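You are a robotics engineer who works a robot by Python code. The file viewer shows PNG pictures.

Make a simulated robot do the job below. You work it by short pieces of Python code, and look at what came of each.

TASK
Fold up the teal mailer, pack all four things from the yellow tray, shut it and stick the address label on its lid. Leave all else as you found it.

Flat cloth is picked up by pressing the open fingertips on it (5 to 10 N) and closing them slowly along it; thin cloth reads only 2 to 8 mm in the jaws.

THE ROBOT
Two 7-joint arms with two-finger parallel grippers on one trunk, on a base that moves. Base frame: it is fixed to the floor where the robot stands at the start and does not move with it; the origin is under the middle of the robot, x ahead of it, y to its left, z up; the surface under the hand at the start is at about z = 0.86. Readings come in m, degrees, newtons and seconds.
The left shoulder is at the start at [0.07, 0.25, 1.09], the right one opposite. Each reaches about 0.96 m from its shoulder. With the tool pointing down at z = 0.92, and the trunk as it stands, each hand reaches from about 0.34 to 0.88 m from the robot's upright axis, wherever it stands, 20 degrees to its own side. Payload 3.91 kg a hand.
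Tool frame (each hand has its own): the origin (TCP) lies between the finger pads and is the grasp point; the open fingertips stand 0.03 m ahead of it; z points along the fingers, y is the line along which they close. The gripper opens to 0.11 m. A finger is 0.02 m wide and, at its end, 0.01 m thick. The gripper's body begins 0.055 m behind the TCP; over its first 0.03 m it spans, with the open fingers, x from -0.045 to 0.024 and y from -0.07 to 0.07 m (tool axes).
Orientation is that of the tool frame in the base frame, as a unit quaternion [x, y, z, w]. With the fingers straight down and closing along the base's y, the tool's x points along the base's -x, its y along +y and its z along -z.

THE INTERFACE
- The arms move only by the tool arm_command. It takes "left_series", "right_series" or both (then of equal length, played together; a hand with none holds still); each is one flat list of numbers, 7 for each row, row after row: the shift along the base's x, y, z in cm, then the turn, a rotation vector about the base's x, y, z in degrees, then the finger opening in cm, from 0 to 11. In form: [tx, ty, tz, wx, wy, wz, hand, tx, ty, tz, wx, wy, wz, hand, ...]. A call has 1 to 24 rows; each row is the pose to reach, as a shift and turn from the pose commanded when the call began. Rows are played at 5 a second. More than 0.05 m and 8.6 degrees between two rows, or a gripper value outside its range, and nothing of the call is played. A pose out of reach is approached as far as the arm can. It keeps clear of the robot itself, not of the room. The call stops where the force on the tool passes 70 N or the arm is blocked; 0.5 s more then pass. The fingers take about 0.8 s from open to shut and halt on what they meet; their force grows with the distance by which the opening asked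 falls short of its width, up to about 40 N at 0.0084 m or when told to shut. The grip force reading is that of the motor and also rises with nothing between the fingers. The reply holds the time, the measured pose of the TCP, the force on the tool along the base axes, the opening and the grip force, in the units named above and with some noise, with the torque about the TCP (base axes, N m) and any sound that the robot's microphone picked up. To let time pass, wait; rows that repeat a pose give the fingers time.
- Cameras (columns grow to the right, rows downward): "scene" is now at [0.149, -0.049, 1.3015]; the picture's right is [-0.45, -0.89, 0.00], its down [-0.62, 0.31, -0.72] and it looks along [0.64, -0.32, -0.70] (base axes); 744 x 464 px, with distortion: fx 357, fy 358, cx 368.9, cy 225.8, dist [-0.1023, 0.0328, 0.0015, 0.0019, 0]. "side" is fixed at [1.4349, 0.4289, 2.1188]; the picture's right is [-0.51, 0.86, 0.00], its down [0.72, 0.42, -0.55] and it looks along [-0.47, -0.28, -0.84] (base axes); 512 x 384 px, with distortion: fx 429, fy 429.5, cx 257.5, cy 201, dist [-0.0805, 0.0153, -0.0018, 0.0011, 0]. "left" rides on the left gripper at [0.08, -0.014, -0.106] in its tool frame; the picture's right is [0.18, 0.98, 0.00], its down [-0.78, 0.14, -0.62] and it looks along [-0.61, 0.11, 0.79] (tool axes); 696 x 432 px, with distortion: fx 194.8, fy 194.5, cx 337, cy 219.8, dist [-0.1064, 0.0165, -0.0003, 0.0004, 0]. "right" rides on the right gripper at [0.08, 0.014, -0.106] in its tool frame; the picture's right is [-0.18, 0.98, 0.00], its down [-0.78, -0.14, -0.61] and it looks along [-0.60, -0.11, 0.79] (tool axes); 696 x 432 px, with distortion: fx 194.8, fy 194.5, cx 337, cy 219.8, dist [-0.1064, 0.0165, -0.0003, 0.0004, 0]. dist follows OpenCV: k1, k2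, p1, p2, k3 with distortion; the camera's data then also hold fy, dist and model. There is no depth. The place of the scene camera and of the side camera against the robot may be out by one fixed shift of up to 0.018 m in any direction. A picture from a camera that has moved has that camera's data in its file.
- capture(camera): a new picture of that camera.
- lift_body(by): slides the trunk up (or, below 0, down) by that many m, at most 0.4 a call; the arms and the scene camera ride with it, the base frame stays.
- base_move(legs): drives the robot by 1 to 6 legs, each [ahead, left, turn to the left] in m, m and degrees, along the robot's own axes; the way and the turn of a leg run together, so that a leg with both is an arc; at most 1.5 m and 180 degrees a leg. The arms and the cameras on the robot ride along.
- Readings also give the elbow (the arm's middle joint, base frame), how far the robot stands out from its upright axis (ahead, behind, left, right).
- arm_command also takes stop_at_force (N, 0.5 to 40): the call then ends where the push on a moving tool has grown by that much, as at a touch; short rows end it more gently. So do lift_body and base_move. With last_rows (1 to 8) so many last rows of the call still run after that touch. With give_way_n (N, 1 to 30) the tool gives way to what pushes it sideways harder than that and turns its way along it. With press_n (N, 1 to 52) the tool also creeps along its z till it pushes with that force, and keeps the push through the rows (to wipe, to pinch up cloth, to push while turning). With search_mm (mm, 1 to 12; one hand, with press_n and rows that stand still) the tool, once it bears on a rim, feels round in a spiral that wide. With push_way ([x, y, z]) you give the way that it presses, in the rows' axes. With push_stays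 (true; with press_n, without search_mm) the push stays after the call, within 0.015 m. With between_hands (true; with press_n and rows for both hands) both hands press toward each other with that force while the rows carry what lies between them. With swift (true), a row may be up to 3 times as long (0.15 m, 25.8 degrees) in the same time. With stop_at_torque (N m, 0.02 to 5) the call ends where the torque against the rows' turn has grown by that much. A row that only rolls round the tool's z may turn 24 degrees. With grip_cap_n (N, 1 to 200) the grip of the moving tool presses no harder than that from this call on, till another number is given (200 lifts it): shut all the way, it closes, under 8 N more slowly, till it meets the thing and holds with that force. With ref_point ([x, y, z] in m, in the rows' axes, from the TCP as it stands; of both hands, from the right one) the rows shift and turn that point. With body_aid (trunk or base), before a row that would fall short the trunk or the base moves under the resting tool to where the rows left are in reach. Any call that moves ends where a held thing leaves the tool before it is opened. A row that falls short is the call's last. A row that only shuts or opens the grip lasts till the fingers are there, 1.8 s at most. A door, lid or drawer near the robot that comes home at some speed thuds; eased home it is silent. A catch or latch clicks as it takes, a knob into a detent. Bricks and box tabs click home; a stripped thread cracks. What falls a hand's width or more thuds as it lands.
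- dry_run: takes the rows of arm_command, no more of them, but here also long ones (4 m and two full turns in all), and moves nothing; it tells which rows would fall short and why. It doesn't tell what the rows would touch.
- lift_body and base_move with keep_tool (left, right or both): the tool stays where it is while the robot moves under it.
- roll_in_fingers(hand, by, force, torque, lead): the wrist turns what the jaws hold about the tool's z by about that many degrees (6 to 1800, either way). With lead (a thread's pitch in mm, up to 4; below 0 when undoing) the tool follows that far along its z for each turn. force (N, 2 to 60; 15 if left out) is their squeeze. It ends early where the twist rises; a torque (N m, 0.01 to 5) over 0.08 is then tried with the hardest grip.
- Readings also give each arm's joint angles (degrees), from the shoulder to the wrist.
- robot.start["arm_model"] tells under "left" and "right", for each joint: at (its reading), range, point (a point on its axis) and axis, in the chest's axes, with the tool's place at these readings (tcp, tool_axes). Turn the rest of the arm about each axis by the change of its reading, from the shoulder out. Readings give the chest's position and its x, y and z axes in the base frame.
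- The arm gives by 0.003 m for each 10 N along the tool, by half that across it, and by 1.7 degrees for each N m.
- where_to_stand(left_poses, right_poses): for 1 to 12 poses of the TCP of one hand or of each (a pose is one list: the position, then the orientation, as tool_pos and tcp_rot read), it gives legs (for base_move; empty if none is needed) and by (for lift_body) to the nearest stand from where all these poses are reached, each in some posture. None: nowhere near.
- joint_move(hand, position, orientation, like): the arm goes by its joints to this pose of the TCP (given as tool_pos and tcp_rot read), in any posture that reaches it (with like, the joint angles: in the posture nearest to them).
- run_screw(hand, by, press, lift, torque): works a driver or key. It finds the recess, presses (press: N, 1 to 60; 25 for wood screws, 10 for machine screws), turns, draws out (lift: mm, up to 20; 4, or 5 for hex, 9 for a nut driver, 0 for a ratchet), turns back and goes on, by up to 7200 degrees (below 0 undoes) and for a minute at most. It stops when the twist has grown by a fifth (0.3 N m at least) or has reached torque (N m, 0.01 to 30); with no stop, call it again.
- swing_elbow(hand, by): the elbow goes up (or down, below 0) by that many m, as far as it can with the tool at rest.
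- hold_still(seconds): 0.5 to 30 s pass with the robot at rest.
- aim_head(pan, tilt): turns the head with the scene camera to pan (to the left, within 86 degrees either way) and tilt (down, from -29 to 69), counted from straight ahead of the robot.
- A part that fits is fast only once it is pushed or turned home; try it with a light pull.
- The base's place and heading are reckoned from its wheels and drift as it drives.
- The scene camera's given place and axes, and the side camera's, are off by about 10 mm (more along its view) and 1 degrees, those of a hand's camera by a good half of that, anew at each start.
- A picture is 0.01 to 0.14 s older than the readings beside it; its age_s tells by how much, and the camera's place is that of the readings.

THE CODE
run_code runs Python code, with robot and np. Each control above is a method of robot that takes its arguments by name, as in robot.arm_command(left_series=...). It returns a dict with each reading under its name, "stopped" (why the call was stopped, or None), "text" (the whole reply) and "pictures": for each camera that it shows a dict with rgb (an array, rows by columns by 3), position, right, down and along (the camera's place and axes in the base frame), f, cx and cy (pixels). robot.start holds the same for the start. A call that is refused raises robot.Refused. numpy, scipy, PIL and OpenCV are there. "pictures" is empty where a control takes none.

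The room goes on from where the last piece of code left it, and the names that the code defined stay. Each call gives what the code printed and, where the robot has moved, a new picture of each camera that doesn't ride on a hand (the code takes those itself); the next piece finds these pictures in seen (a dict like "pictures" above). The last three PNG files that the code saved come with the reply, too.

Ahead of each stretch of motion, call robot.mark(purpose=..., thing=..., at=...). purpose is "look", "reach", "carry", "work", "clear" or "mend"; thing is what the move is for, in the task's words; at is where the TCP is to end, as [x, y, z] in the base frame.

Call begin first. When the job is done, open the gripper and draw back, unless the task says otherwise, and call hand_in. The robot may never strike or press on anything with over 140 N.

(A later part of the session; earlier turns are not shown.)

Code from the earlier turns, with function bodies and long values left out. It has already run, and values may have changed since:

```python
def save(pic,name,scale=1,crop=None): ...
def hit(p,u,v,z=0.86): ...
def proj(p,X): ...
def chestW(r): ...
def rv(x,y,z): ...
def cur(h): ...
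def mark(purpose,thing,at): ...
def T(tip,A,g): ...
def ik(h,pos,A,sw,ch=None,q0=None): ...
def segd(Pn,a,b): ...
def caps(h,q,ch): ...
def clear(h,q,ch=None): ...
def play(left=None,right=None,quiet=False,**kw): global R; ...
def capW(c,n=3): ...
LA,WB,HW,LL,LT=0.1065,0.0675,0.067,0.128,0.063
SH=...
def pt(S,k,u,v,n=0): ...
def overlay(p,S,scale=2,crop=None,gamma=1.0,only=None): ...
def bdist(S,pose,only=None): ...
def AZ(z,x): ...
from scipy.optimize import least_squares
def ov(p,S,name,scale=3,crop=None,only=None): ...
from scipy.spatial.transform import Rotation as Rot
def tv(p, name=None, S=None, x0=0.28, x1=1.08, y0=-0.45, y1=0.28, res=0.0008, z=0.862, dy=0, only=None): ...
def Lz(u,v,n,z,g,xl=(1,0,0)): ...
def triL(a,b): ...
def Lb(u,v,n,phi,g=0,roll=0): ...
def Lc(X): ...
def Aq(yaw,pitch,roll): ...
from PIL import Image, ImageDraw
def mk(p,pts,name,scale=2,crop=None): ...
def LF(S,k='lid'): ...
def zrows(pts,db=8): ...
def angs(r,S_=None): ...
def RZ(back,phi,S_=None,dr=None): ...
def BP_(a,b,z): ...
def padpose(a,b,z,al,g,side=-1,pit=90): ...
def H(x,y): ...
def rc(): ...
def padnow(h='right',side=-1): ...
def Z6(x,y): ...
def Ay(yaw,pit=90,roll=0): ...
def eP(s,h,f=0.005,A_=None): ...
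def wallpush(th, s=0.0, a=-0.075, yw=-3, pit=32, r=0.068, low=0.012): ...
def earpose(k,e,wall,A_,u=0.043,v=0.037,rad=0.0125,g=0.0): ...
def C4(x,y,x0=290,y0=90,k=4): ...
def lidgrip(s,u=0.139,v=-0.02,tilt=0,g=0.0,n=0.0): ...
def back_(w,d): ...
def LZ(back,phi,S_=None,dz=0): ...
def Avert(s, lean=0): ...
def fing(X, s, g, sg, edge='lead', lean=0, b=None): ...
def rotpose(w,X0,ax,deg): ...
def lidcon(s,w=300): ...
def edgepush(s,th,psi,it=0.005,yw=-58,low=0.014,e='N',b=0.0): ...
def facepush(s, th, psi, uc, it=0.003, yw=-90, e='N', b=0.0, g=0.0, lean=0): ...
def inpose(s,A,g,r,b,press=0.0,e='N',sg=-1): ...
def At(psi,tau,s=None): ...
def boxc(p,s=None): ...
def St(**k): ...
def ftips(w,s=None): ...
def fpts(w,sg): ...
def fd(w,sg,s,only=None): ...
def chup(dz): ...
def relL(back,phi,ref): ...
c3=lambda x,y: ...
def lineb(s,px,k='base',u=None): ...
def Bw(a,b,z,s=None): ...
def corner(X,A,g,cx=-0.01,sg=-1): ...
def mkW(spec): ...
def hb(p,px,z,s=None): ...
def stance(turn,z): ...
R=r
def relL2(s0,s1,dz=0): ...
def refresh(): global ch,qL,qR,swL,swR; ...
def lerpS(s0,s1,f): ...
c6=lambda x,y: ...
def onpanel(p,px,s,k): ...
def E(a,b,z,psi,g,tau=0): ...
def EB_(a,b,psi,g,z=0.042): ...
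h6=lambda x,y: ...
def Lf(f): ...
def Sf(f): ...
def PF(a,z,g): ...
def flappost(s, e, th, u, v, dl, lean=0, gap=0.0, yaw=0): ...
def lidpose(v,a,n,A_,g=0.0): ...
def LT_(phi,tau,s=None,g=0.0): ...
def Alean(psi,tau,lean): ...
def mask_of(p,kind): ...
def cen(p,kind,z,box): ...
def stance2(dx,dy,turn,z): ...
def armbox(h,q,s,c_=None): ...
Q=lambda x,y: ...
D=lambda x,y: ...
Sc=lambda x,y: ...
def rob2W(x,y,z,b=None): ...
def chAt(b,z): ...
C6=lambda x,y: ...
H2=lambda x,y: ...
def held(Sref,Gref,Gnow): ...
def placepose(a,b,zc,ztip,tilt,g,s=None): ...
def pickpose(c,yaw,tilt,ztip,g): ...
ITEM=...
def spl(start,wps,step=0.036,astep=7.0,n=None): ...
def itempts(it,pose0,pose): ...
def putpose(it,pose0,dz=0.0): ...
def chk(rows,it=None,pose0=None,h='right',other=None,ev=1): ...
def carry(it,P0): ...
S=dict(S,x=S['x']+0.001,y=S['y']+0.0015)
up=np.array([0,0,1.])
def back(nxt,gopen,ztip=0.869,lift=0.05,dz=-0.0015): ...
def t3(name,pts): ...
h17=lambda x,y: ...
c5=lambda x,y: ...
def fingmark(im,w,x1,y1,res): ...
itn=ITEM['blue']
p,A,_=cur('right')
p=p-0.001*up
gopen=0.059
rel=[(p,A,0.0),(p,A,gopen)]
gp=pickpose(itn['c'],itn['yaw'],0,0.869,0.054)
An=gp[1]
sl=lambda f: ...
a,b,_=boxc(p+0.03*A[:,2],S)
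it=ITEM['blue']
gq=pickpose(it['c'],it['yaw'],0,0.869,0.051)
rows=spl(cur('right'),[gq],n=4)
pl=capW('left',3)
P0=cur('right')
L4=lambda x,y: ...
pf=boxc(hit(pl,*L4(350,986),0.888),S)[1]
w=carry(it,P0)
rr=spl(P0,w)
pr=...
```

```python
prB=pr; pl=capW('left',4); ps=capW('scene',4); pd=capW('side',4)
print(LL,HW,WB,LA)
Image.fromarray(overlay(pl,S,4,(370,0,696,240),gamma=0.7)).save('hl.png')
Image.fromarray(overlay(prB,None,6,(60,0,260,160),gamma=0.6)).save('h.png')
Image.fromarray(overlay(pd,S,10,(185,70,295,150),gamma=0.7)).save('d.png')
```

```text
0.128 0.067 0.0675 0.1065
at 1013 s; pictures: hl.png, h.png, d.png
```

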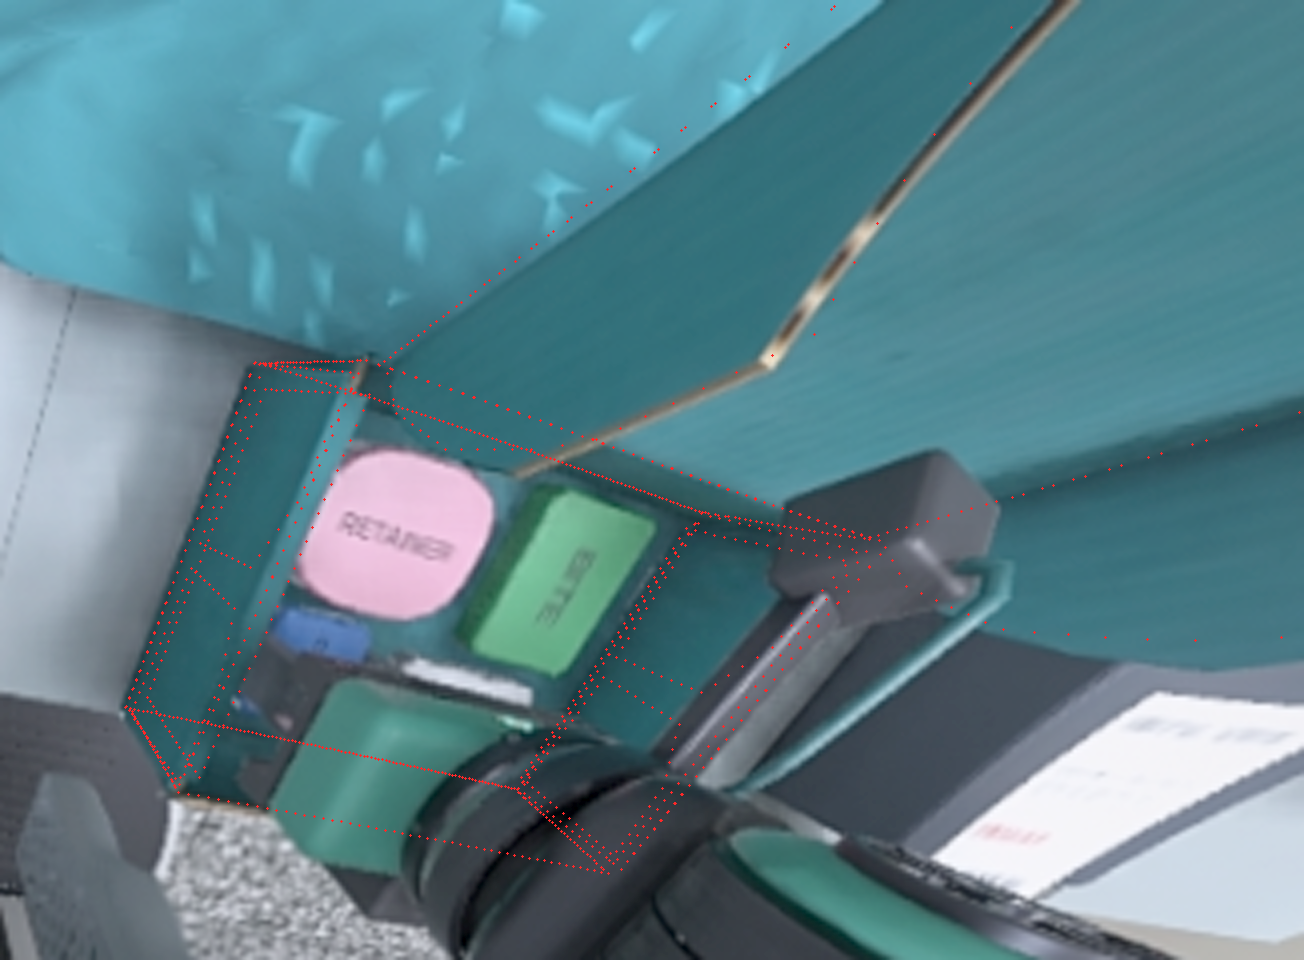

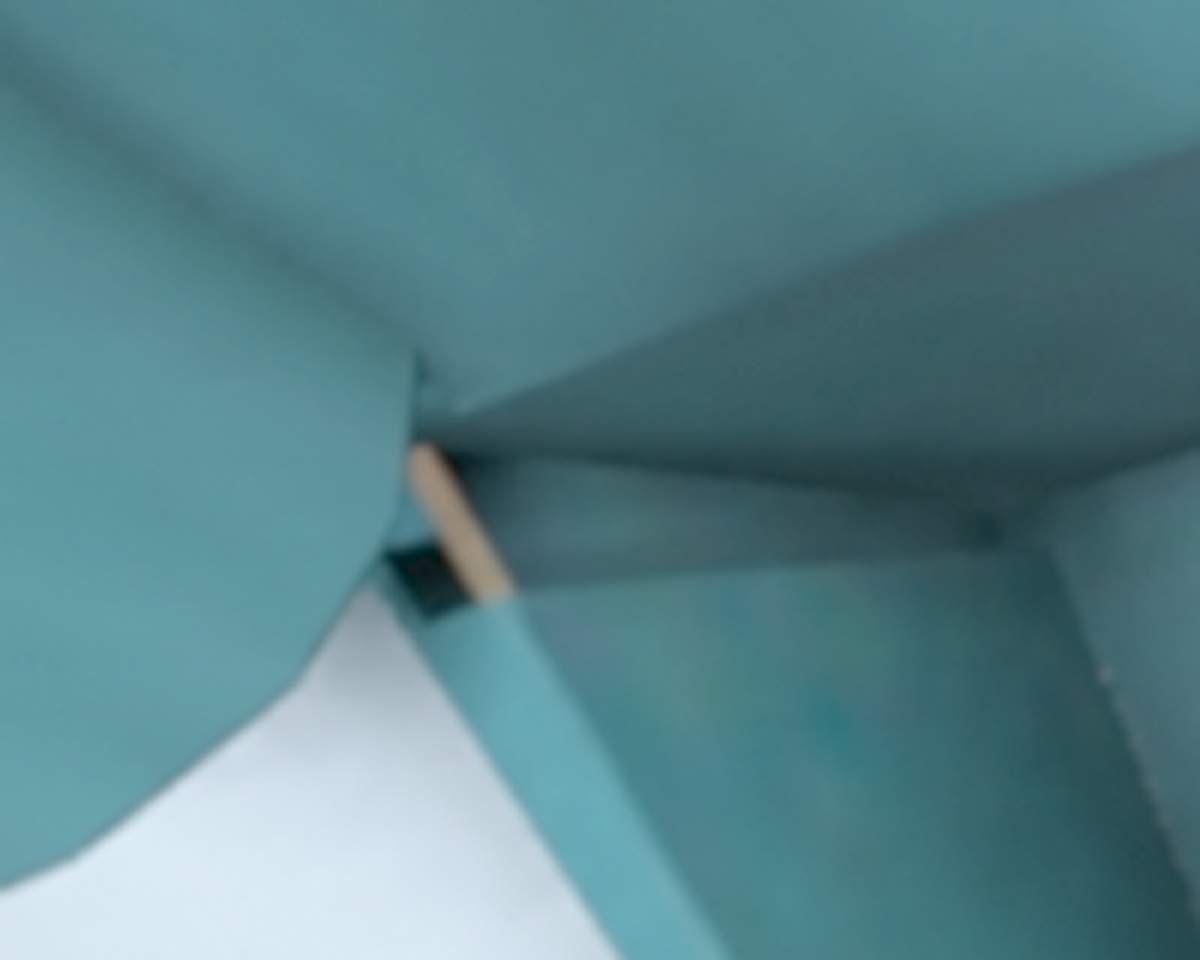

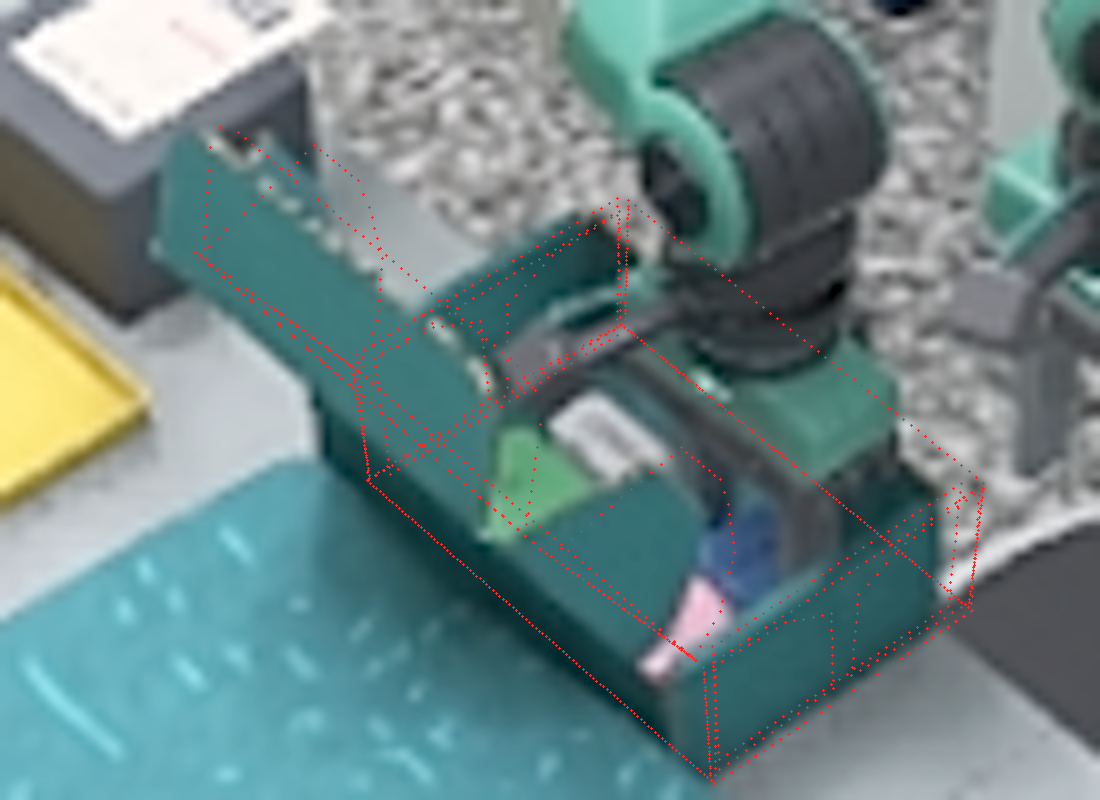

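```python
print(SH)
def Sl(lam,phi,s=None,**k):
    s=dict(s or S,**k); return dict(s,lid=180-lam-s['back'],tuck=phi)
def lamof(s): return 180-s['back']-s['lid']
def Aeps(eps,s=None):
    s=s or S; M=rv(0,0,s['yaw']); e=np.radians(eps); z=M@np.array([0,np.cos(e),-np.sin(e)]); return AZ(z,-M[:,0])
def efront(eps,s=None):
    s=s or S; e=np.radians(eps); return rv(0,0,s['yaw'])@np.array([0,-np.sin(e),-np.cos(e)])
TH=0.0013
def one(lam,phi,eps,w,u=0.046,a=0.0,gap=0.0,s=None):
    st=Sl(lam,phi,s); nu=lam-phi+90; ef=efront(eps); A=Aeps(eps)
    if nu>eps: tip=pt(st,'tuck',u+0.01,a,-TH-gap)-ef*(w/2+0.01)
    else: tip=pt(st,'tuck',u,a,-TH-gap)-ef*(w/2)
    return T(tip,A,w)
def vee(lam,phi,u=0.046,sd=0.07,a=0.0,s=None):
    st=Sl(lam,phi,s); P1=pt(st,'tuck',u,a,-TH); P2=pt(st,'lid',LL-sd,a,-TH); d=(P1-P2)@rv(0,0,st['yaw']); w=np.linalg.norm(d)
    eps=np.degrees(np.arctan2(-d[1],-d[2])); return T((P1+P2)/2,Aeps(eps),w),eps
print('lam now',lamof(S))
for lam,phi in ((50,68),(46,70),(42,82),(37,94),(32,101),(28,101),(25,101)):
    w,eps=vee(lam,phi); st=Sl(lam,phi); print(lam,phi,round(eps,1),round(w[2],4),boxc(pt(st,'tuck',0.063,0),S),boxc(w[0],S))
w0=vee(46,70)[0][2]
seq=[(lamof(S),44,88),(110,48,89),(95,54,92),(80,61,97),(70,64,101),(58,67,105),(46,70,vee(46,70)[1])]
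q=[90,30,-100,100,80,-80,0]
for lam,phi,eps in seq:
    w=one(lam,phi,eps,w0); st=Sl(lam,phi); q,e=ik('left',w[0],w[1],5,q0=q); print(round(lam),phi,round(eps),w[0],q.round(0),round(e,2),fd(w,1,st),fd(w,-1,st),armbox('left',q,st),clear('left',q)[0].min())
for lam,phi in ((37,94),(25,101)):
    w,eps=vee(lam,phi); q,e=ik('left',w[0],w[1],5,q0=q); print(lam,q.round(0),round(e,2))
```

```text
{'base': [(-0.1065, -0.0675), (0.1065, -0.0675), (0.1065, 0.0675), (-0.1065, 0.0675)], 'front': [(0, -0.1045), (0.067, -0.1045), (0.067, 0.1045), (0, 0.1045)], 'back': [(0, -0.1045), (0.067, -0.1045), (0.067, 0.1045), (0, 0.1045)], 'lid': [(0, -0.1), (0.128, -0.1), (0.128, 0.1), (0, 0.1)], 'tuck': [(0, -0.0915), (0.048, -0.0915), (0.059, -0.087), (0.063, -0.077), (0.063, 0.077), (0.059, 0.087), (0.048, 0.0915), (0, 0.0915)], 'dus': [(0, 0.002), (0.02, 0.01), (0.04, 0.03), (0.052, 0.055), (0.057, 0.07), (0.057, 0.103), (0, 0.12)], 'eF': [(0, 0.003), (0.063, 0.003), (0.063, 0.047), (0.04, 0.06), (0, 0.064)], 'eB': [(0, 0.003), (0.063, 0.003), (0.063, 0.047), (0.04, 0.06), (0, 0.064)], 'sid': [(0, -0.067), (0.069, -0.067), (0.069, 0.067), (0, 0.067)], 'top': [(0, -0.063), (0.006, -0.063), (0.006, 0.063), (0, 0.063)], 'inn': [(0, -0.063), (0.066, -0.06), (0.066, 0.06), (0, 0.063)]}
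lam now 122.97959891877755
50 68 113.8 0.0985 [-0.     -0.0714  0.1455] [0.     0.0015 0.1595]
46 70 109.1 0.0975 [-0.     -0.0757  0.1334] [-0.     -0.0048  0.1539]
42 82 101.0 0.0906 [ 0.     -0.0726  0.1121] [ 0.     -0.0102  0.1448]
37 94 92.2 0.0829 [-0.     -0.0658  0.0911] [ 0.     -0.015   0.1344]
32 101 85.2 0.078 [ 0.     -0.0603  0.0759] [-0.     -0.0191  0.1254]
28 101 81.2 0.078 [ 0.     -0.0607  0.0668] [ 0.     -0.0229  0.119 ]
25 101 78.2 0.078 [ 0.     -0.0605  0.0599] [ 0.     -0.0255  0.114 ]
123 44 88 [ 1.2109 -0.2448  1.1227] [ 92.  13. -95.  68.  92. -85. -34.] 0.0 0.1075 0.0017 0.106 0.203
110 48 89 [ 1.2109 -0.2859  1.1295] [ 93.  17. -95.  78.  92. -86. -28.] 0.0 0.0971 0.0017 0.108 0.206
95 54 92 [ 1.2108 -0.3332  1.1213] [ 92.  19. -96.  86.  94. -86. -23.] 0.0 0.0742 0.0017 0.11 0.204
80 61 97 [ 1.2107 -0.3755  1.0963] [ 90.  20. -97.  91.  97. -86. -19.] 0.0 0.0544 0.0017 0.11 0.194
70 64 101 [ 1.2107 -0.3985  1.0746] [ 89.  21. -98.  93.  99. -85. -18.] 0.0 0.0428 0.0017 0.097 0.185
58 67 105 [ 1.2106 -0.4213  1.0471] [ 86.  21. -99.  94. 100. -84. -18.] 0.0 0.0247 0.0017 0.083 0.174
46 70 109 [ 1.2106 -0.4383  1.0151] [  83.   20. -101.   93.  101.  -83.  -19.] 0.0 0.0013 0.0017 0.07 0.162
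37 [  83.   22. -103.  104.   82.  -77.   -6.] 0.0
25 [  81.   23. -106.  111.   62.  -76.    6.] 0.0
at 1013 s; pictures: none, as the robot has not moved
```

```python
p,A,_=cur('right'); p=p-0.0005*up; gopen=0.052
rel=[(p,A,0.0),(p,A,gopen)]
a,b,_=boxc(p+0.03*A[:,2],S)
wr=[(p+0.035*up+[0,-0.001,0],A,gopen),T(Bw(a+0.025,-0.034,0.098),A,gopen),T(Bw(0.12,-0.042,0.122),A,0.04),T([1.42,-0.465,1.0],Aq(90,90,0),0.03)]
rr=spl((p,A,gopen),wr)
pre=one(lamof(S),44,88,w0,gap=0.012)
wl=[T([1.01,-0.405,1.095],Aq(115,89,0),0.07),T([1.10,-0.295,1.135],Aq(160,90,0),0.09),(pre[0]+np.array([-0.02,0.008,0.022]),pre[1],w0),pre]
rl=spl(cur('left'),wl)
rl=[cur('left')]*3+rl; rr=rr+[rr[-1]]*(len(rl)-len(rr))
q=None
for i,(l,r_) in enumerate(zip(rl,rr)):
    q,e=ik('left',l[0],l[1],5,q0=q); qr,e2=ik('right',r_[0],r_[1],5)
    CL=caps('left',q,chestW(R)); CR=caps('right',qr,chestW(R))
    dd=min(segd(np.linspace(c[0],c[1],10),d[0],d[1])-c[2]-d[2] for c in CL for d in CR)
    print(i,(l[0]+0.03*l[1][:,2]).round(3),q.round(0),bdist(S,l)[0],clear('left',q)[0].min(),'|',(r_[0]+0.03*r_[1][:,2]).round(3),bdist(S,r_)[0],round(dd,3))
```

```text
0 [ 0.985 -0.46   1.04 ] [  89.   58.  -99.  122.   82.  -81. -114.] 0.111 0.13 | [ 1.166 -0.459  0.884] 0.014 0.044
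1 [ 0.985 -0.46   1.04 ] [  89.   58.  -99.  122.   82.  -81. -114.] 0.111 0.13 | [ 1.167 -0.461  0.915] 0.015 0.037
2 [ 0.985 -0.46   1.04 ] [  89.   58.  -99.  122.   82.  -81. -114.] 0.111 0.13 | [ 1.18  -0.465  0.948] 0.033 0.048
3 [ 0.987 -0.453  1.048] [  90.   57.  -99.  121.   83.  -81. -111.] 0.105 0.127 | [ 1.198 -0.468  0.963] 0.043 0.059
4 [ 0.992 -0.44   1.065] [  92.   55.  -99.  119.   86.  -83. -106.] 0.096 0.126 | [ 1.224 -0.471  0.969] 0.047 0.084
5 [ 0.999 -0.426  1.079] [  94.   53.  -99.  116.   88.  -84. -100.] 0.087 0.127 | [ 1.257 -0.473  0.974] 0.046 0.113
6 [ 1.006 -0.412  1.091] [ 95.  51. -98. 113.  90. -85. -95.] 0.08 0.13 | [ 1.292 -0.475  0.978] 0.048 0.146
7 [ 1.015 -0.397  1.1  ] [ 95.  49. -98. 111.  91. -85. -89.] 0.075 0.133 | [ 1.325 -0.476  0.982] 0.053 0.177
8 [ 1.024 -0.383  1.108] [ 96.  47. -97. 107.  92. -86. -84.] 0.072 0.138 | [ 1.356 -0.475  0.988] 0.058 0.205
9 [ 1.035 -0.368  1.115] [ 96.  44. -97. 104.  93. -87. -78.] 0.061 0.145 | [ 1.386 -0.471  0.994] 0.073 0.231
10 [ 1.046 -0.353  1.122] [ 97.  42. -97. 101.  94. -87. -72.] 0.048 0.154 | [ 1.409 -0.467  0.998] 0.091 0.25
11 [ 1.06  -0.338  1.128] [ 97.  39. -96.  97.  95. -88. -67.] 0.044 0.163 | [ 1.42  -0.465  1.   ] 0.1 0.258
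12 [ 1.074 -0.322  1.132] [ 97.  36. -96.  93.  95. -88. -61.] 0.048 0.173 | [ 1.42  -0.465  1.   ] 0.1 0.258
13 [ 1.09  -0.305  1.135] [ 97.  33. -95.  89.  95. -88. -56.] 0.056 0.184 | [ 1.42  -0.465  1.   ] 0.1 0.253
14 [ 1.108 -0.287  1.135] [ 96.  29. -95.  84.  95. -88. -51.] 0.056 0.196 | [ 1.42  -0.465  1.   ] 0.1 0.239
15 [ 1.133 -0.261  1.132] [ 95.  24. -95.  77.  95. -88. -46.] 0.034 0.203 | [ 1.42  -0.465  1.   ] 0.1 0.222
16 [ 1.161 -0.237  1.126] [ 94.  19. -95.  70.  94. -87. -41.] 0.028 0.205 | [ 1.42  -0.465  1.   ] 0.1 0.205
17 [ 1.187 -0.224  1.118] [ 94.  14. -95.  65.  93. -87. -39.] 0.025 0.209 | [ 1.42  -0.465  1.   ] 0.1 0.189
18 [ 1.204 -0.228  1.105] [ 93.  13. -95.  64.  92. -86. -37.] 0.014 0.207 | [ 1.42  -0.465  1.   ] 0.1 0.174
19 [ 1.211 -0.232  1.095] [ 92.  12. -95.  65.  92. -85. -36.] 0.007 0.204 | [ 1.42  -0.465  1.   ] 0.1 0.164
at 1013 s; pictures: none, as the robot has not moved
```

```python
pre=one(lamof(S),44,88,w0,gap=0.016)
wl=[T([1.01,-0.405,1.095],Aq(115,89,0),0.07),T([1.10,-0.295,1.135],Aq(160,90,0),0.09),(pre[0]+np.array([-0.02,0.006,0.022]),pre[1],w0),pre]
rl=[cur('left')]*3+spl(cur('left'),wl); rr=rr[:12]
play(right=rel,quiet=True)
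mark('reach','mailer lid',pre[0])
play(left=rl,right=rr)
pl=capW('left',3); pr=capW('right',3); ps=capW('scene',3)
Image.fromarray(overlay(pl,S,2)).save('hl.png'); Image.fromarray(overlay(pr,S,2)).save('h.png'); ov(ps,S,'s.png',5,(260,130,450,340))
```

```text
t 1018.9 stopped: None
  left tcp [ 1.2106 -0.2303  1.1264] tip [ 1.2106 -0.2291  1.0964] z [-0.    0.04 -1.  ] F [-1.3  0.  -0.1] T [-0.01 -0.    0.02] w 0.0975 gf 0.0 
     elbow [ 0.92 -0.48  1.36] [94.7, 12.5, -100.2, 65.8, 95.9, -82.1, -36.4]
  right tcp [ 1.4188 -0.4627  1.0325] tip [ 1.4188 -0.4626  1.0025] z [-0.  0. -1.] F [0.5 0.8 0. ] T [0.01 0.   0.03] w 0.0299 gf 0.0 
     elbow [ 1.76 -0.59  1.3 ] [85.5, 44.9, -101.7, 118.1, -100.4, 78.5, 73.3]
  >> left joints allow a turn about the tool's z of: [130.0, -210.0]
  >> right joints allow a turn about the tool's z of: [100.0, -240.0]
at 1019 s; pictures: scene, side, hl.png, h.png, s.png
```

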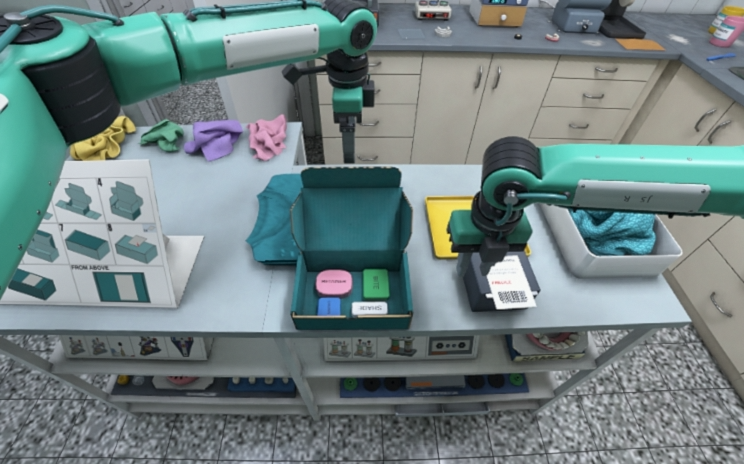

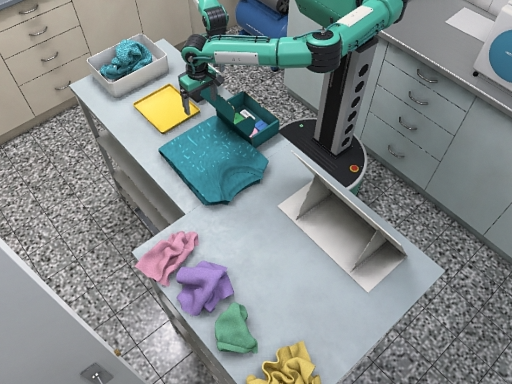

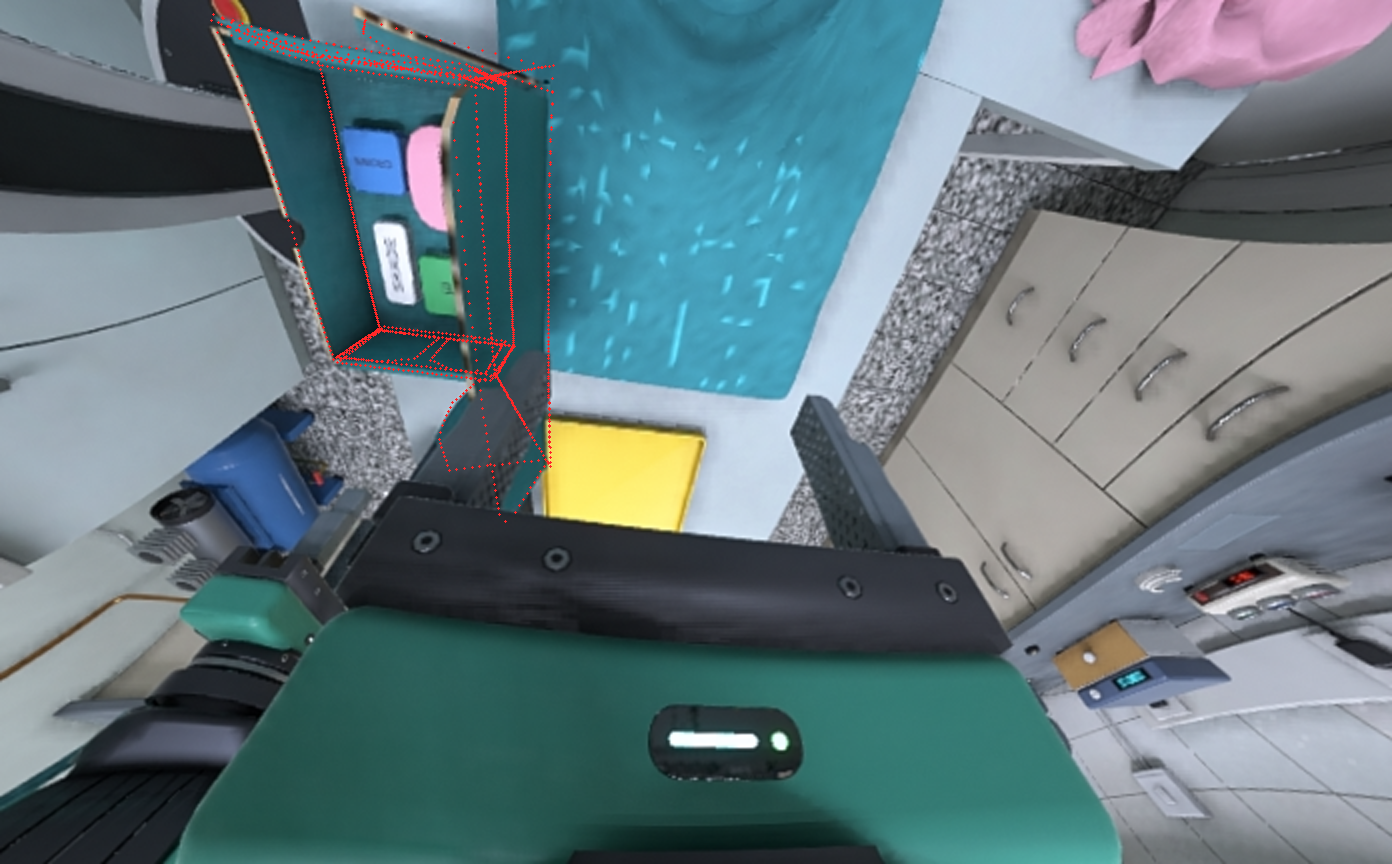

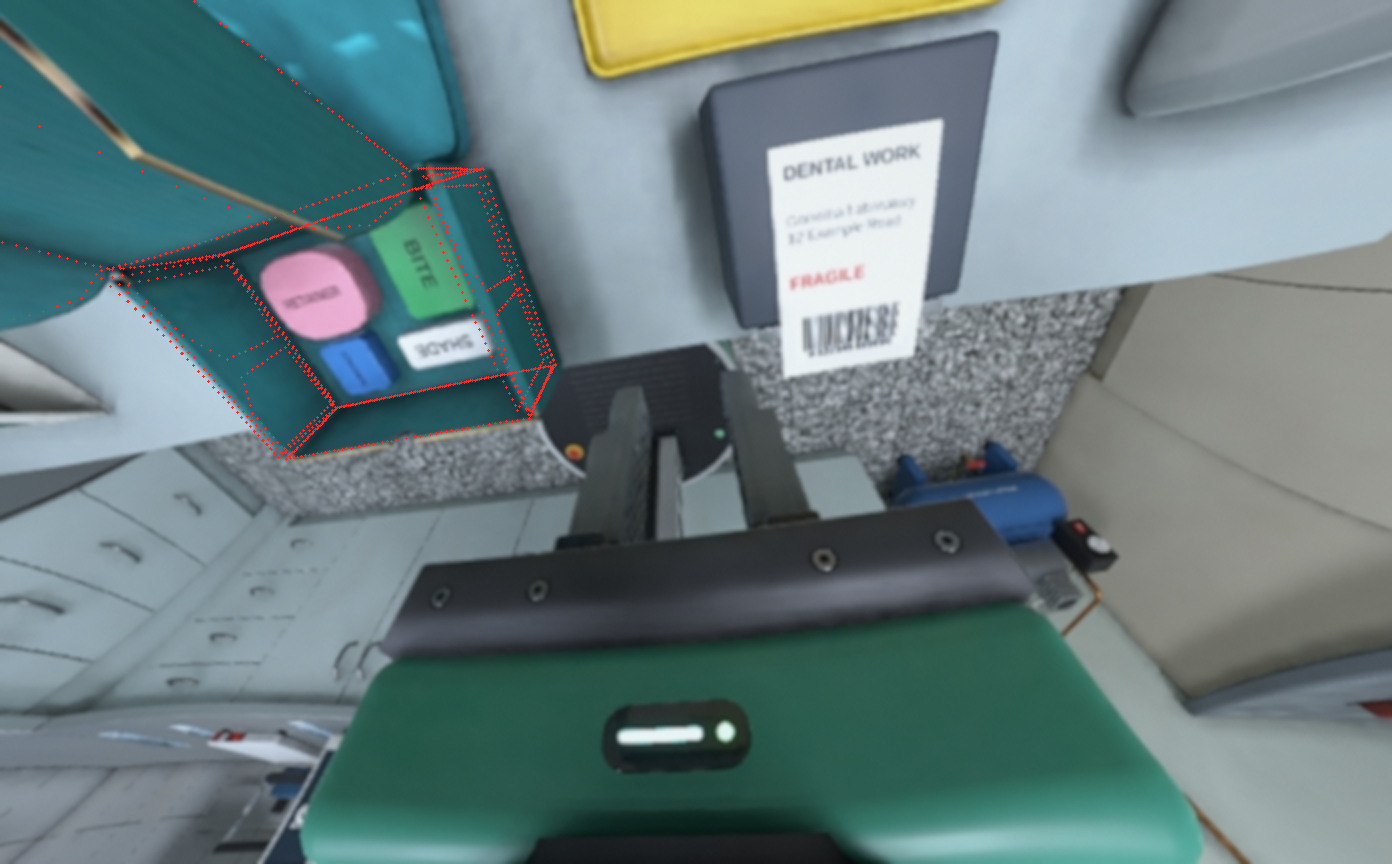

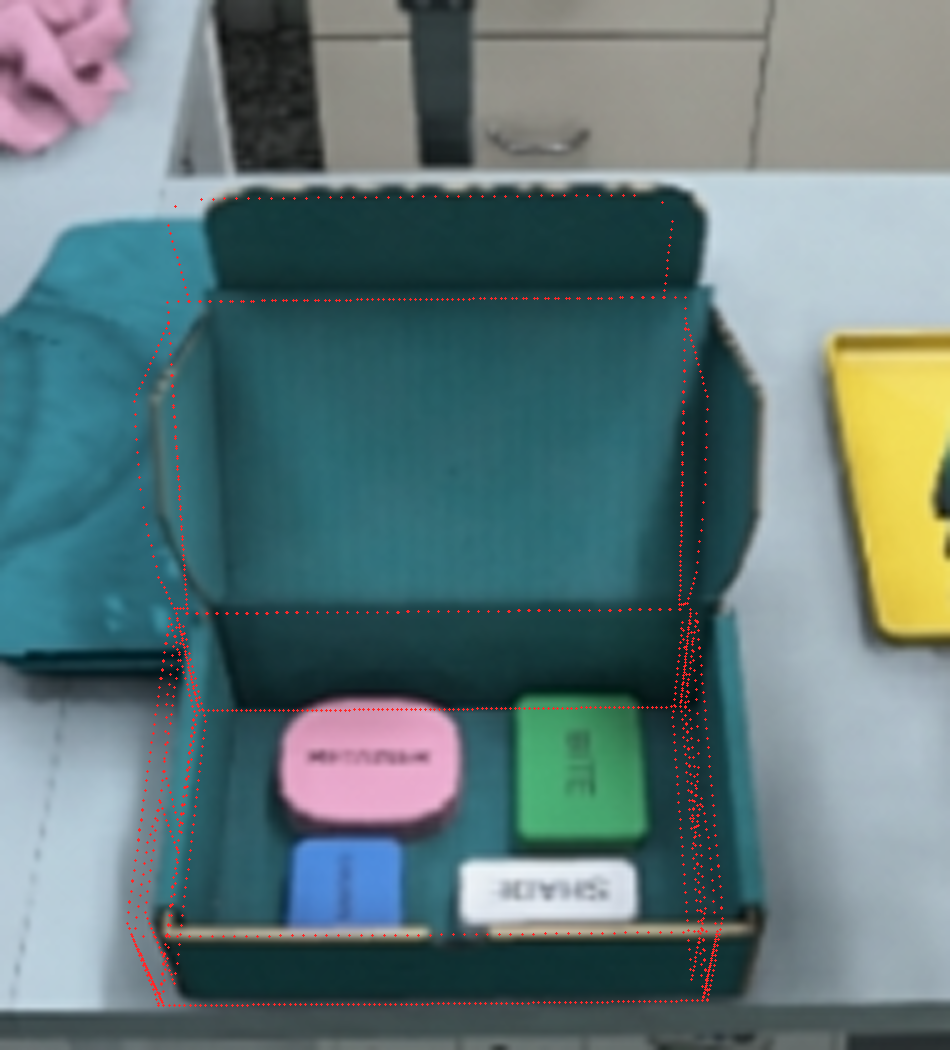

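```python
plC,prC,psC=pl,pr,ps
Image.fromarray(overlay(pl,None,7,(95,0,295,130),gamma=0.65)).save('hl.png')
Image.fromarray(overlay(pr,None,5,(0,0,290,240),gamma=0.65)).save('h.png')
Image.fromarray(overlay(ps,None,8,(280,155,430,335),gamma=0.65)).save('s.png')
```

```text
at 1019 s; pictures: hl.png, h.png, s.png
```

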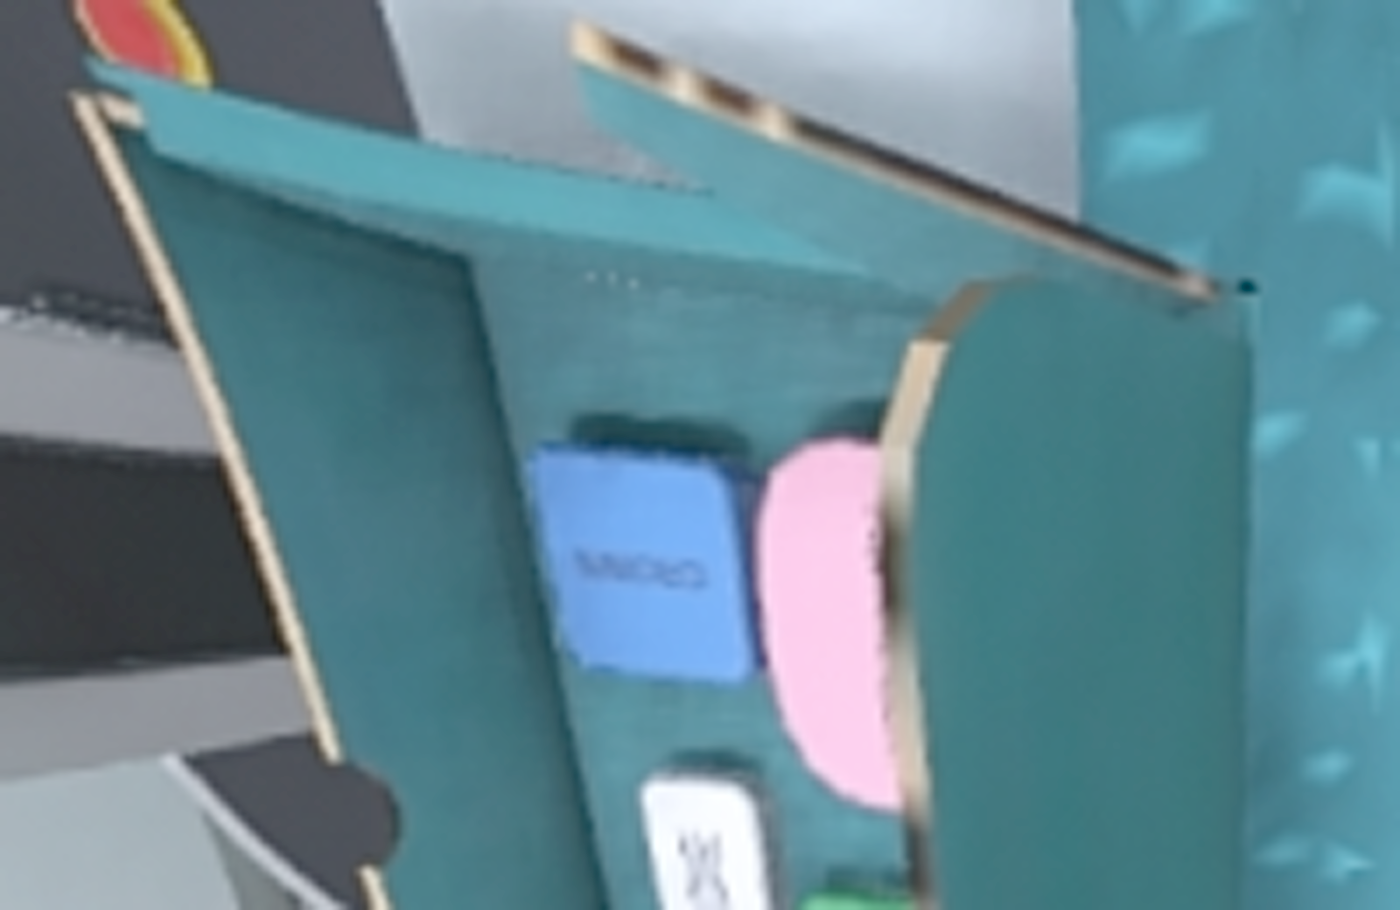

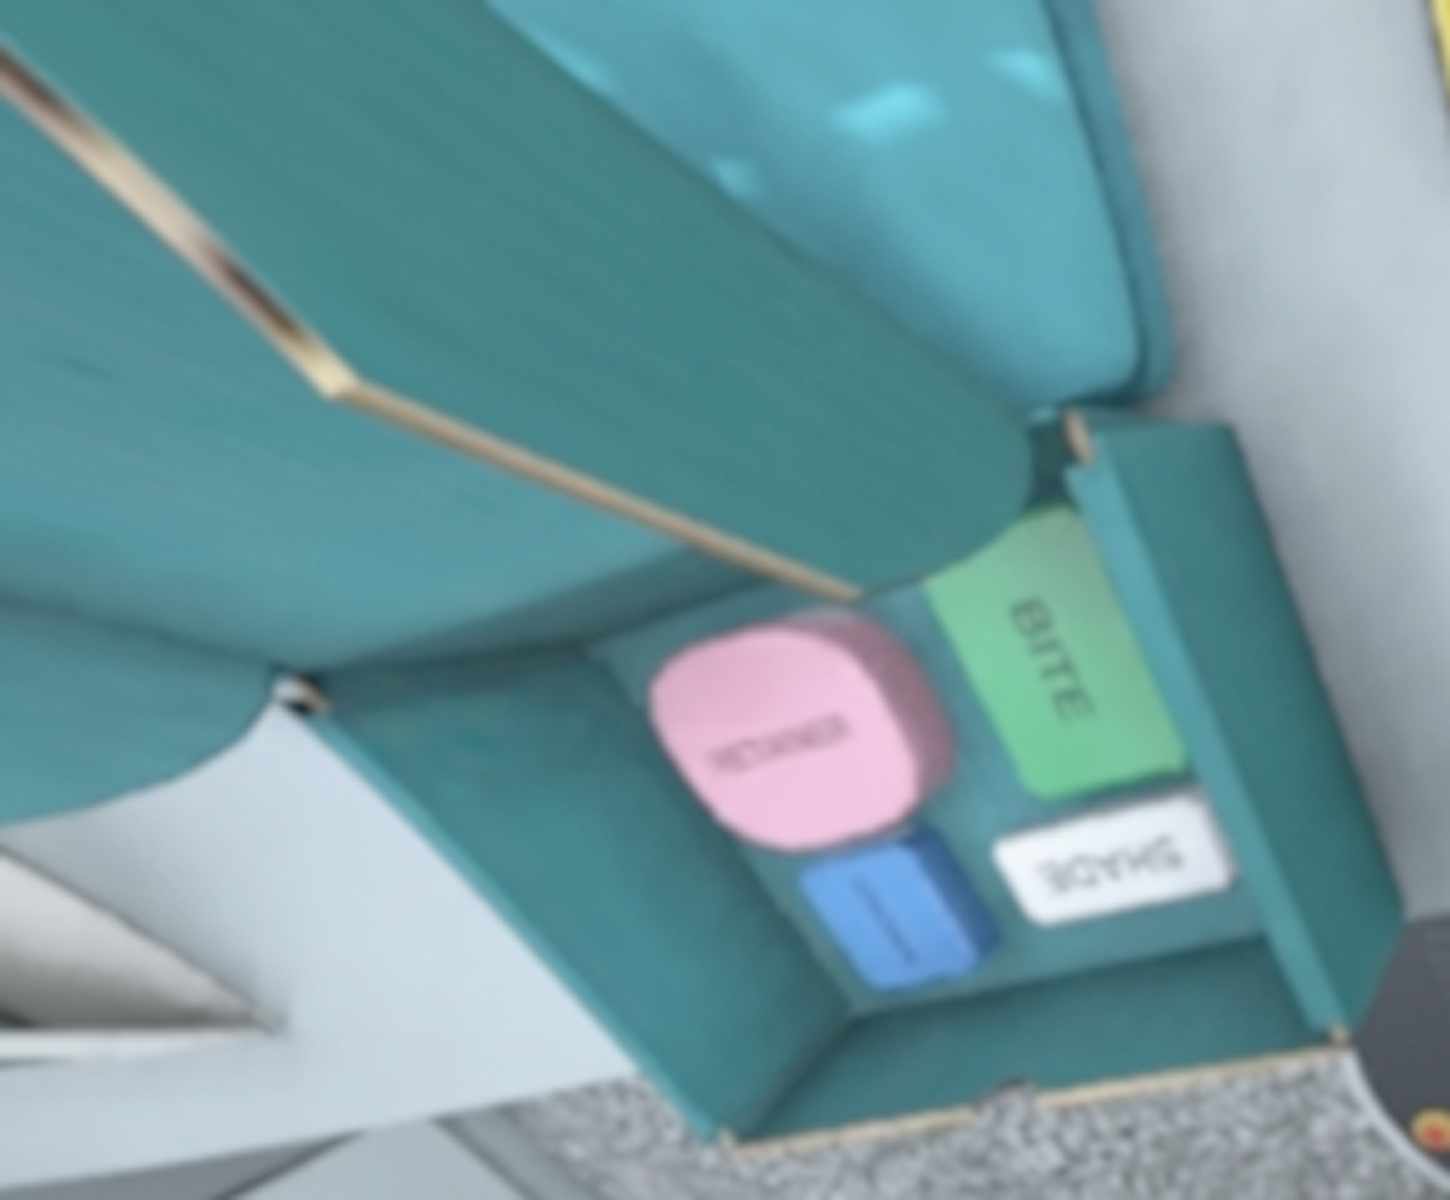

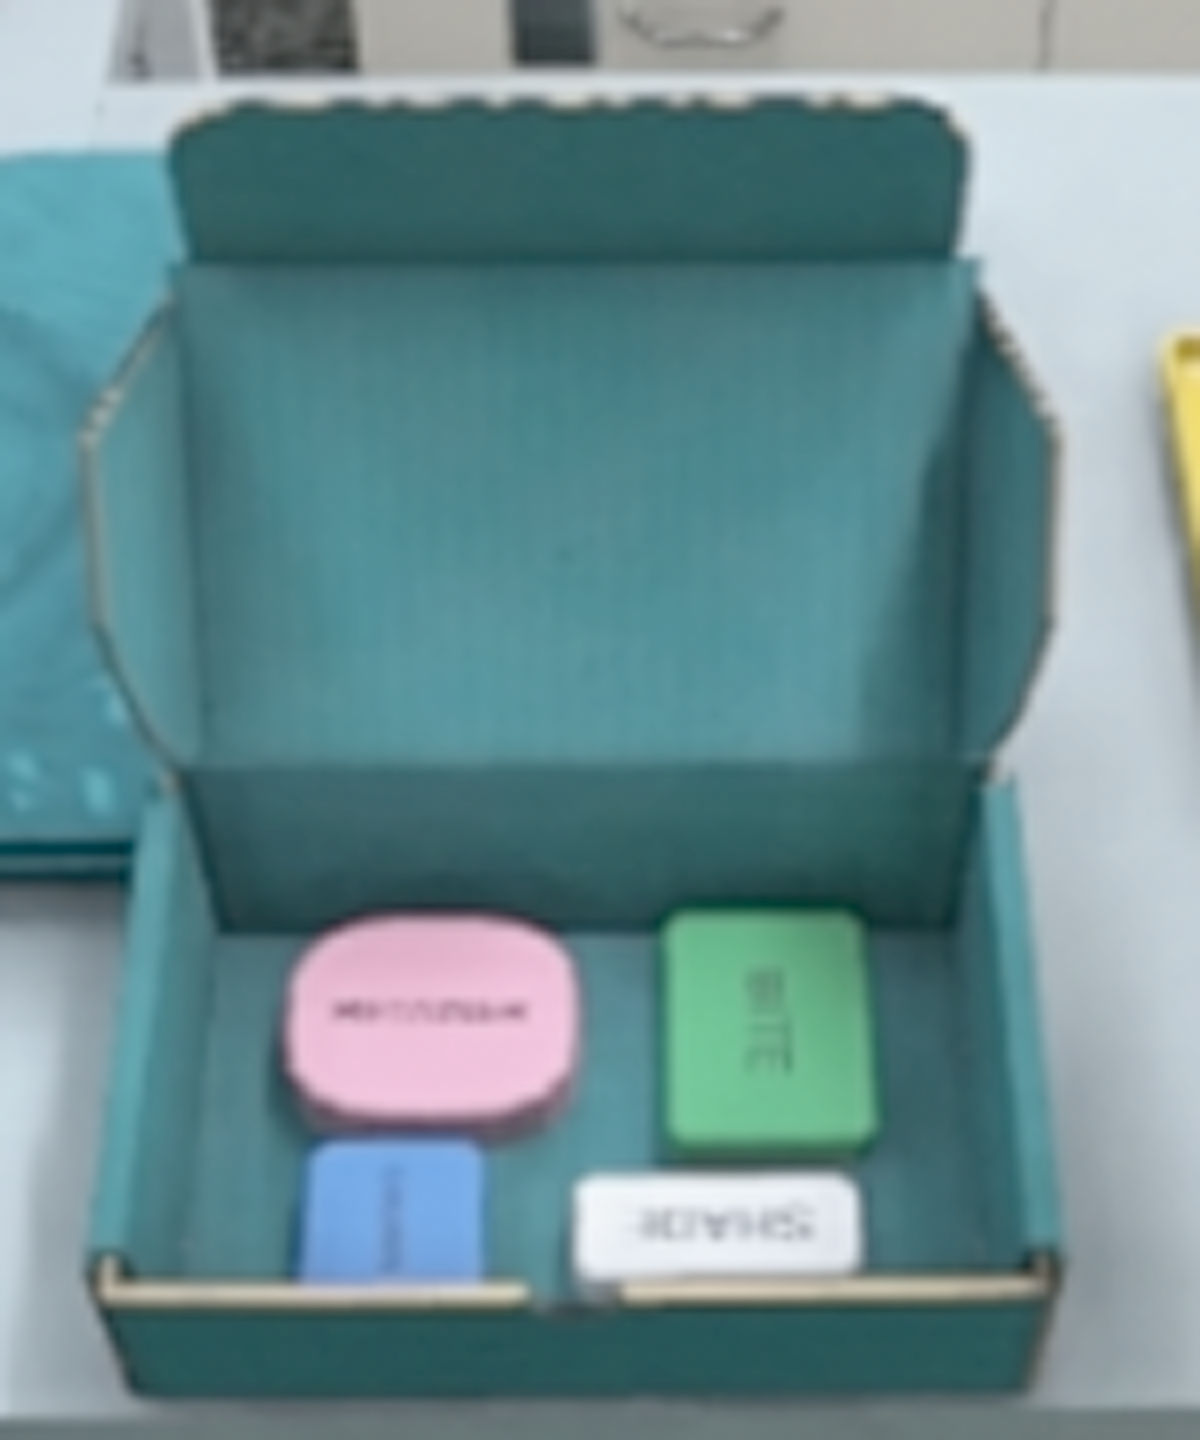

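```python
def frames(S):
    M=rv(0,0,S['yaw'])@rv(S['roll'],S['pitch'],0); o=np.array([S['x'],S['y'],S['z']]); a,b,n=M.T
    def fold(o,u,v,n,t):
        t=np.radians(t); return (o,u*np.cos(t)+n*np.sin(t),v,n*np.cos(t)-u*np.sin(t))
    F={'base':(o,a,b,n)}
    F['front']=fold(o-WB*b,-b,a,n,S['front']); F['back']=fold(o+WB*b,b,a,n,S['back'])
    B=F['back']; F['lid']=fold(B[0]+HW*B[1],B[1],a,B[3],S['lid']); L=F['lid']
    F['tuck']=fold(L[0]+S.get('LL',LL)*L[1],L[1],a,L[3],S['tuck'])
    for e,s in (('N',-1),('F',1)):
        F['dust'+e]=fold(L[0]+s*S.get('LW',0.1)*a,s*a,L[1],L[3],S['dust'+e])
        for w,k in (('front','eF'),('back','eB')):
            Wl=F[w]; F[k+e]=fold(Wl[0]+s*0.1045*a,s*a,Wl[1],Wl[3],S[k+e])
        Q=F['side'+e]=fold(o+s*LA*a,s*a,b,n,S['side'+e])
        Q=F['top'+e]=fold(Q[0]+0.069*Q[1],Q[1],b,Q[3],S['inn'+e]/2)
        F['inn'+e]=fold(Q[0]+0.006*Q[1],Q[1],b,Q[3],S['inn'+e]/2)
    return F
cl=lambda x,y:(95+(x+.5)/7-.5,(y+.5)/7-.5); cr=lambda x,y:((x+.5)/5-.5,(y+.5)/5-.5); cs=lambda x,y:(280+(x+.5)/8-.5,155+(y+.5)/8-.5)
par=dict(x=S['x'],y=S['y'],yaw=S['yaw'],front=87,back=87,lid=-30,tuck=44,dustN=80,dustF=80,LW=0.094,LL=0.128,TL=0.063,FD=0.057,v1=0.103,v2=0.065,FW=0.102,RI=0.098,
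         sx=0.0,sy=0.0,sz=0.0,rx=0.,ry=0.,rz=0.)
def resid(x):
    s=dict(S); s.update(zip(par,x)); out=[]
    P=lambda k,u,v,n=0:pt(s,k,u,v,n); Bx=lambda a,b,z:Bw(a,b,z,s)
    def o(p,X,px,w=1,d=0): out.extend((proj(p,X+d)[0]-np.array(px))*w)
    def ln(p,X1,X2,px,w=1,d=0):
        q=proj(p,np.linspace(X1,X2,200)+d); i=np.argmin(np.linalg.norm(q[:-1]-px,axis=1)); t=q[i+1]-q[i]; t/=np.linalg.norm(t); out.append(w*(t[0]*(px[1]-q[i][1])-t[1]*(px[0]-q[i][0])))
    ds=np.array([s['sx'],s['sy'],s['sz']]); dr=np.array([s['rx'],s['ry'],s['rz']])
    # left
    o(plC,P('front',.067,-s['FW']),cl(80,98)); o(plC,P('front',.067,s['FW']),H2(337,358),0.5)
    o(plC,Bx(-s['RI'],-WB+.0012,.0012),cl(470,262)); o(plC,Bx(s['RI'],-WB+.0012,.0012),H2(379,330),0.5)
    o(plC,P('dustN',s['FD'],s['v1']),cl(582,42)); o(plC,P('dustN',s['FD'],s['v2']),cl(590,118),0.3)
    o(plC,P('lid',s['LL'],-s['LW'],-0.0012),cl(1255,297),0.7)
    for px in (cl(897,480),cl(915,800),H2(470,385)): ln(plC,P('tuck',s['TL'],-.08),P('tuck',s['TL'],.08),np.array(px))
    for px in (cl(1252,400),cl(1243,850)): ln(plC,P('lid',s['LL'],-.09,-.0012),P('lid',s['LL'],.09,-.0012),np.array(px))
    for px in (cl(160,165),cl(600,240)): ln(plC,Bx(-s['RI'],-.07,.069),Bx(-s['RI'],.07,.069),np.array(px),0.5)
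    # right
    o(prC,P('dustF',s['FD'],s['v1']),cr(333,385),1,dr); o(prC,P('dustF',s['FD'],s['v2']),cr(858,593),1,dr)
    o(prC,P('front',.067,s['FW']),cr(1345,1050),1,dr); o(prC,P('front',.067,-s['FW']),cr(735,1152),1,dr)
    o(prC,Bx(-s['RI'],-WB+.0012,.0012),cr(852,1018),1,dr); o(prC,Bx(-s['RI'],WB-.0012,.0012),cr(590,650),0.5,dr)
    o(prC,Bx(LA+.0012,WB,0),cr(1232,425),1,dr); o(prC,Bx(LA+.0012,-WB,0),cr(1405,922),1,dr)
    for px in (cr(490,0),cr(800,245),cr(1000,400)): ln(prC,P('lid',0,s['LW']+.001,-.001),P('lid',.13,s['LW']+.001,-.001),np.array(px),0.7,dr)
    for px in (cr(1068,480),cr(1310,1020)): ln(prC,Bx(s['RI'],-.07,.069),Bx(s['RI'],.07,.069),np.array(px),0.7,dr)
    # scene
    for sg,a1,a2,a3,a4,a5,a6 in ((-1,(103,1295),(205,765),(170,262),(90,435),(98,620),(172,800)),(1,(1045,1288),(960,765),(980,258),(1057,435),(1050,625),(985,790))):
        e='dustN' if sg<0 else 'dustF'
        o(psC,P('front',.067,sg*s['FW']),cs(*a1),1.5,ds); o(psC,P('lid',0,sg*(s['LW']-.0012),.0012),cs(*a2),1,ds); o(psC,P('lid',s['LL'],sg*s['LW']),cs(*a3),1.5,ds)
        o(psC,P(e,s['FD'],s['v1']),cs(*a4),1.5,ds); o(psC,P(e,s['FD'],s['v2']),cs(*a5),1.5,ds); ln(psC,Bx(sg*s['RI'],-.07,.069),Bx(sg*s['RI'],.07,.069),np.array(cs(*a6)),1,ds)
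    for px in (cs(300,100),cs(850,96)): ln(psC,P('tuck',s['TL'],-.08),P('tuck',s['TL'],.08),np.array(px),1.5,ds)
    out+= [s['rx']/0.002,s['ry']/0.002,s['rz']/0.002,s['sz']/0.005,s['sy']/0.005,(s['LL']-0.128)/0.004,(s['TL']-0.063)/0.002,(s['front']-87)/2,(s['back']-87)/2]
    return np.array(out)
x0=np.array(list(par.values()),float); sc=np.array([3. if abs(v)>5 or k=='yaw' else 0.003 for k,v in par.items()])
r=least_squares(resid,x0,x_scale=sc,diff_step=None); FIT=dict(zip(par,map(float,r.x))); print({k:round(v,4) for k,v in FIT.items()}); print(r.fun.round(1))
```

```text
{'x': 1.2145, 'y': -0.4333, 'yaw': -0.3479, 'front': 85.3184, 'back': 85.8864, 'lid': -26.3157, 'tuck': 41.2136, 'dustN': 78.8125, 'dustF': 77.2778, 'LW': 0.0974, 'LL': 0.1304, 'TL': 0.0618, 'FD': 0.0574, 'v1': 0.104, 'v2': 0.0589, 'FW': 0.1051, 'RI': 0.1007, 'sx': 0.0084, 'sy': 0.0023, 'sz': 0.0003, 'rx': 0.0001, 'ry': -0.002, 'rz': -0.0005}
[ 0.3  0.2 -1.1  1.2 -1.1 -1.6  0.1 -0.4  0.2  0.3  0.4 -0.2  0.1  0.5
 -0.9  0.5  0.5  0.1 -0.2  0.4 -0.5  0.2 -0.3 -0.6  0.9  0.1  0.8 -0.8
  0.2  1.5 -0.2 -0.2 -1.4 -0.1  0.   0.2 -1.3  0.3 -0.  -0.8  0.   0.3
 -0.2 -0.5 -0.   0.4 -0.2  0.3 -0.9  0.4  0.2  1.2 -1.2 -0.2 -0.1  0.1
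 -0.1  0.1  0.2  0.4 -0.6  0.3 -0.8  0.4  0.3  0.   0.  -1.  -0.2  0.1
  0.5  0.6 -0.6 -0.8 -0.6]
at 1019 s; pictures: none, as the robot has not moved
```

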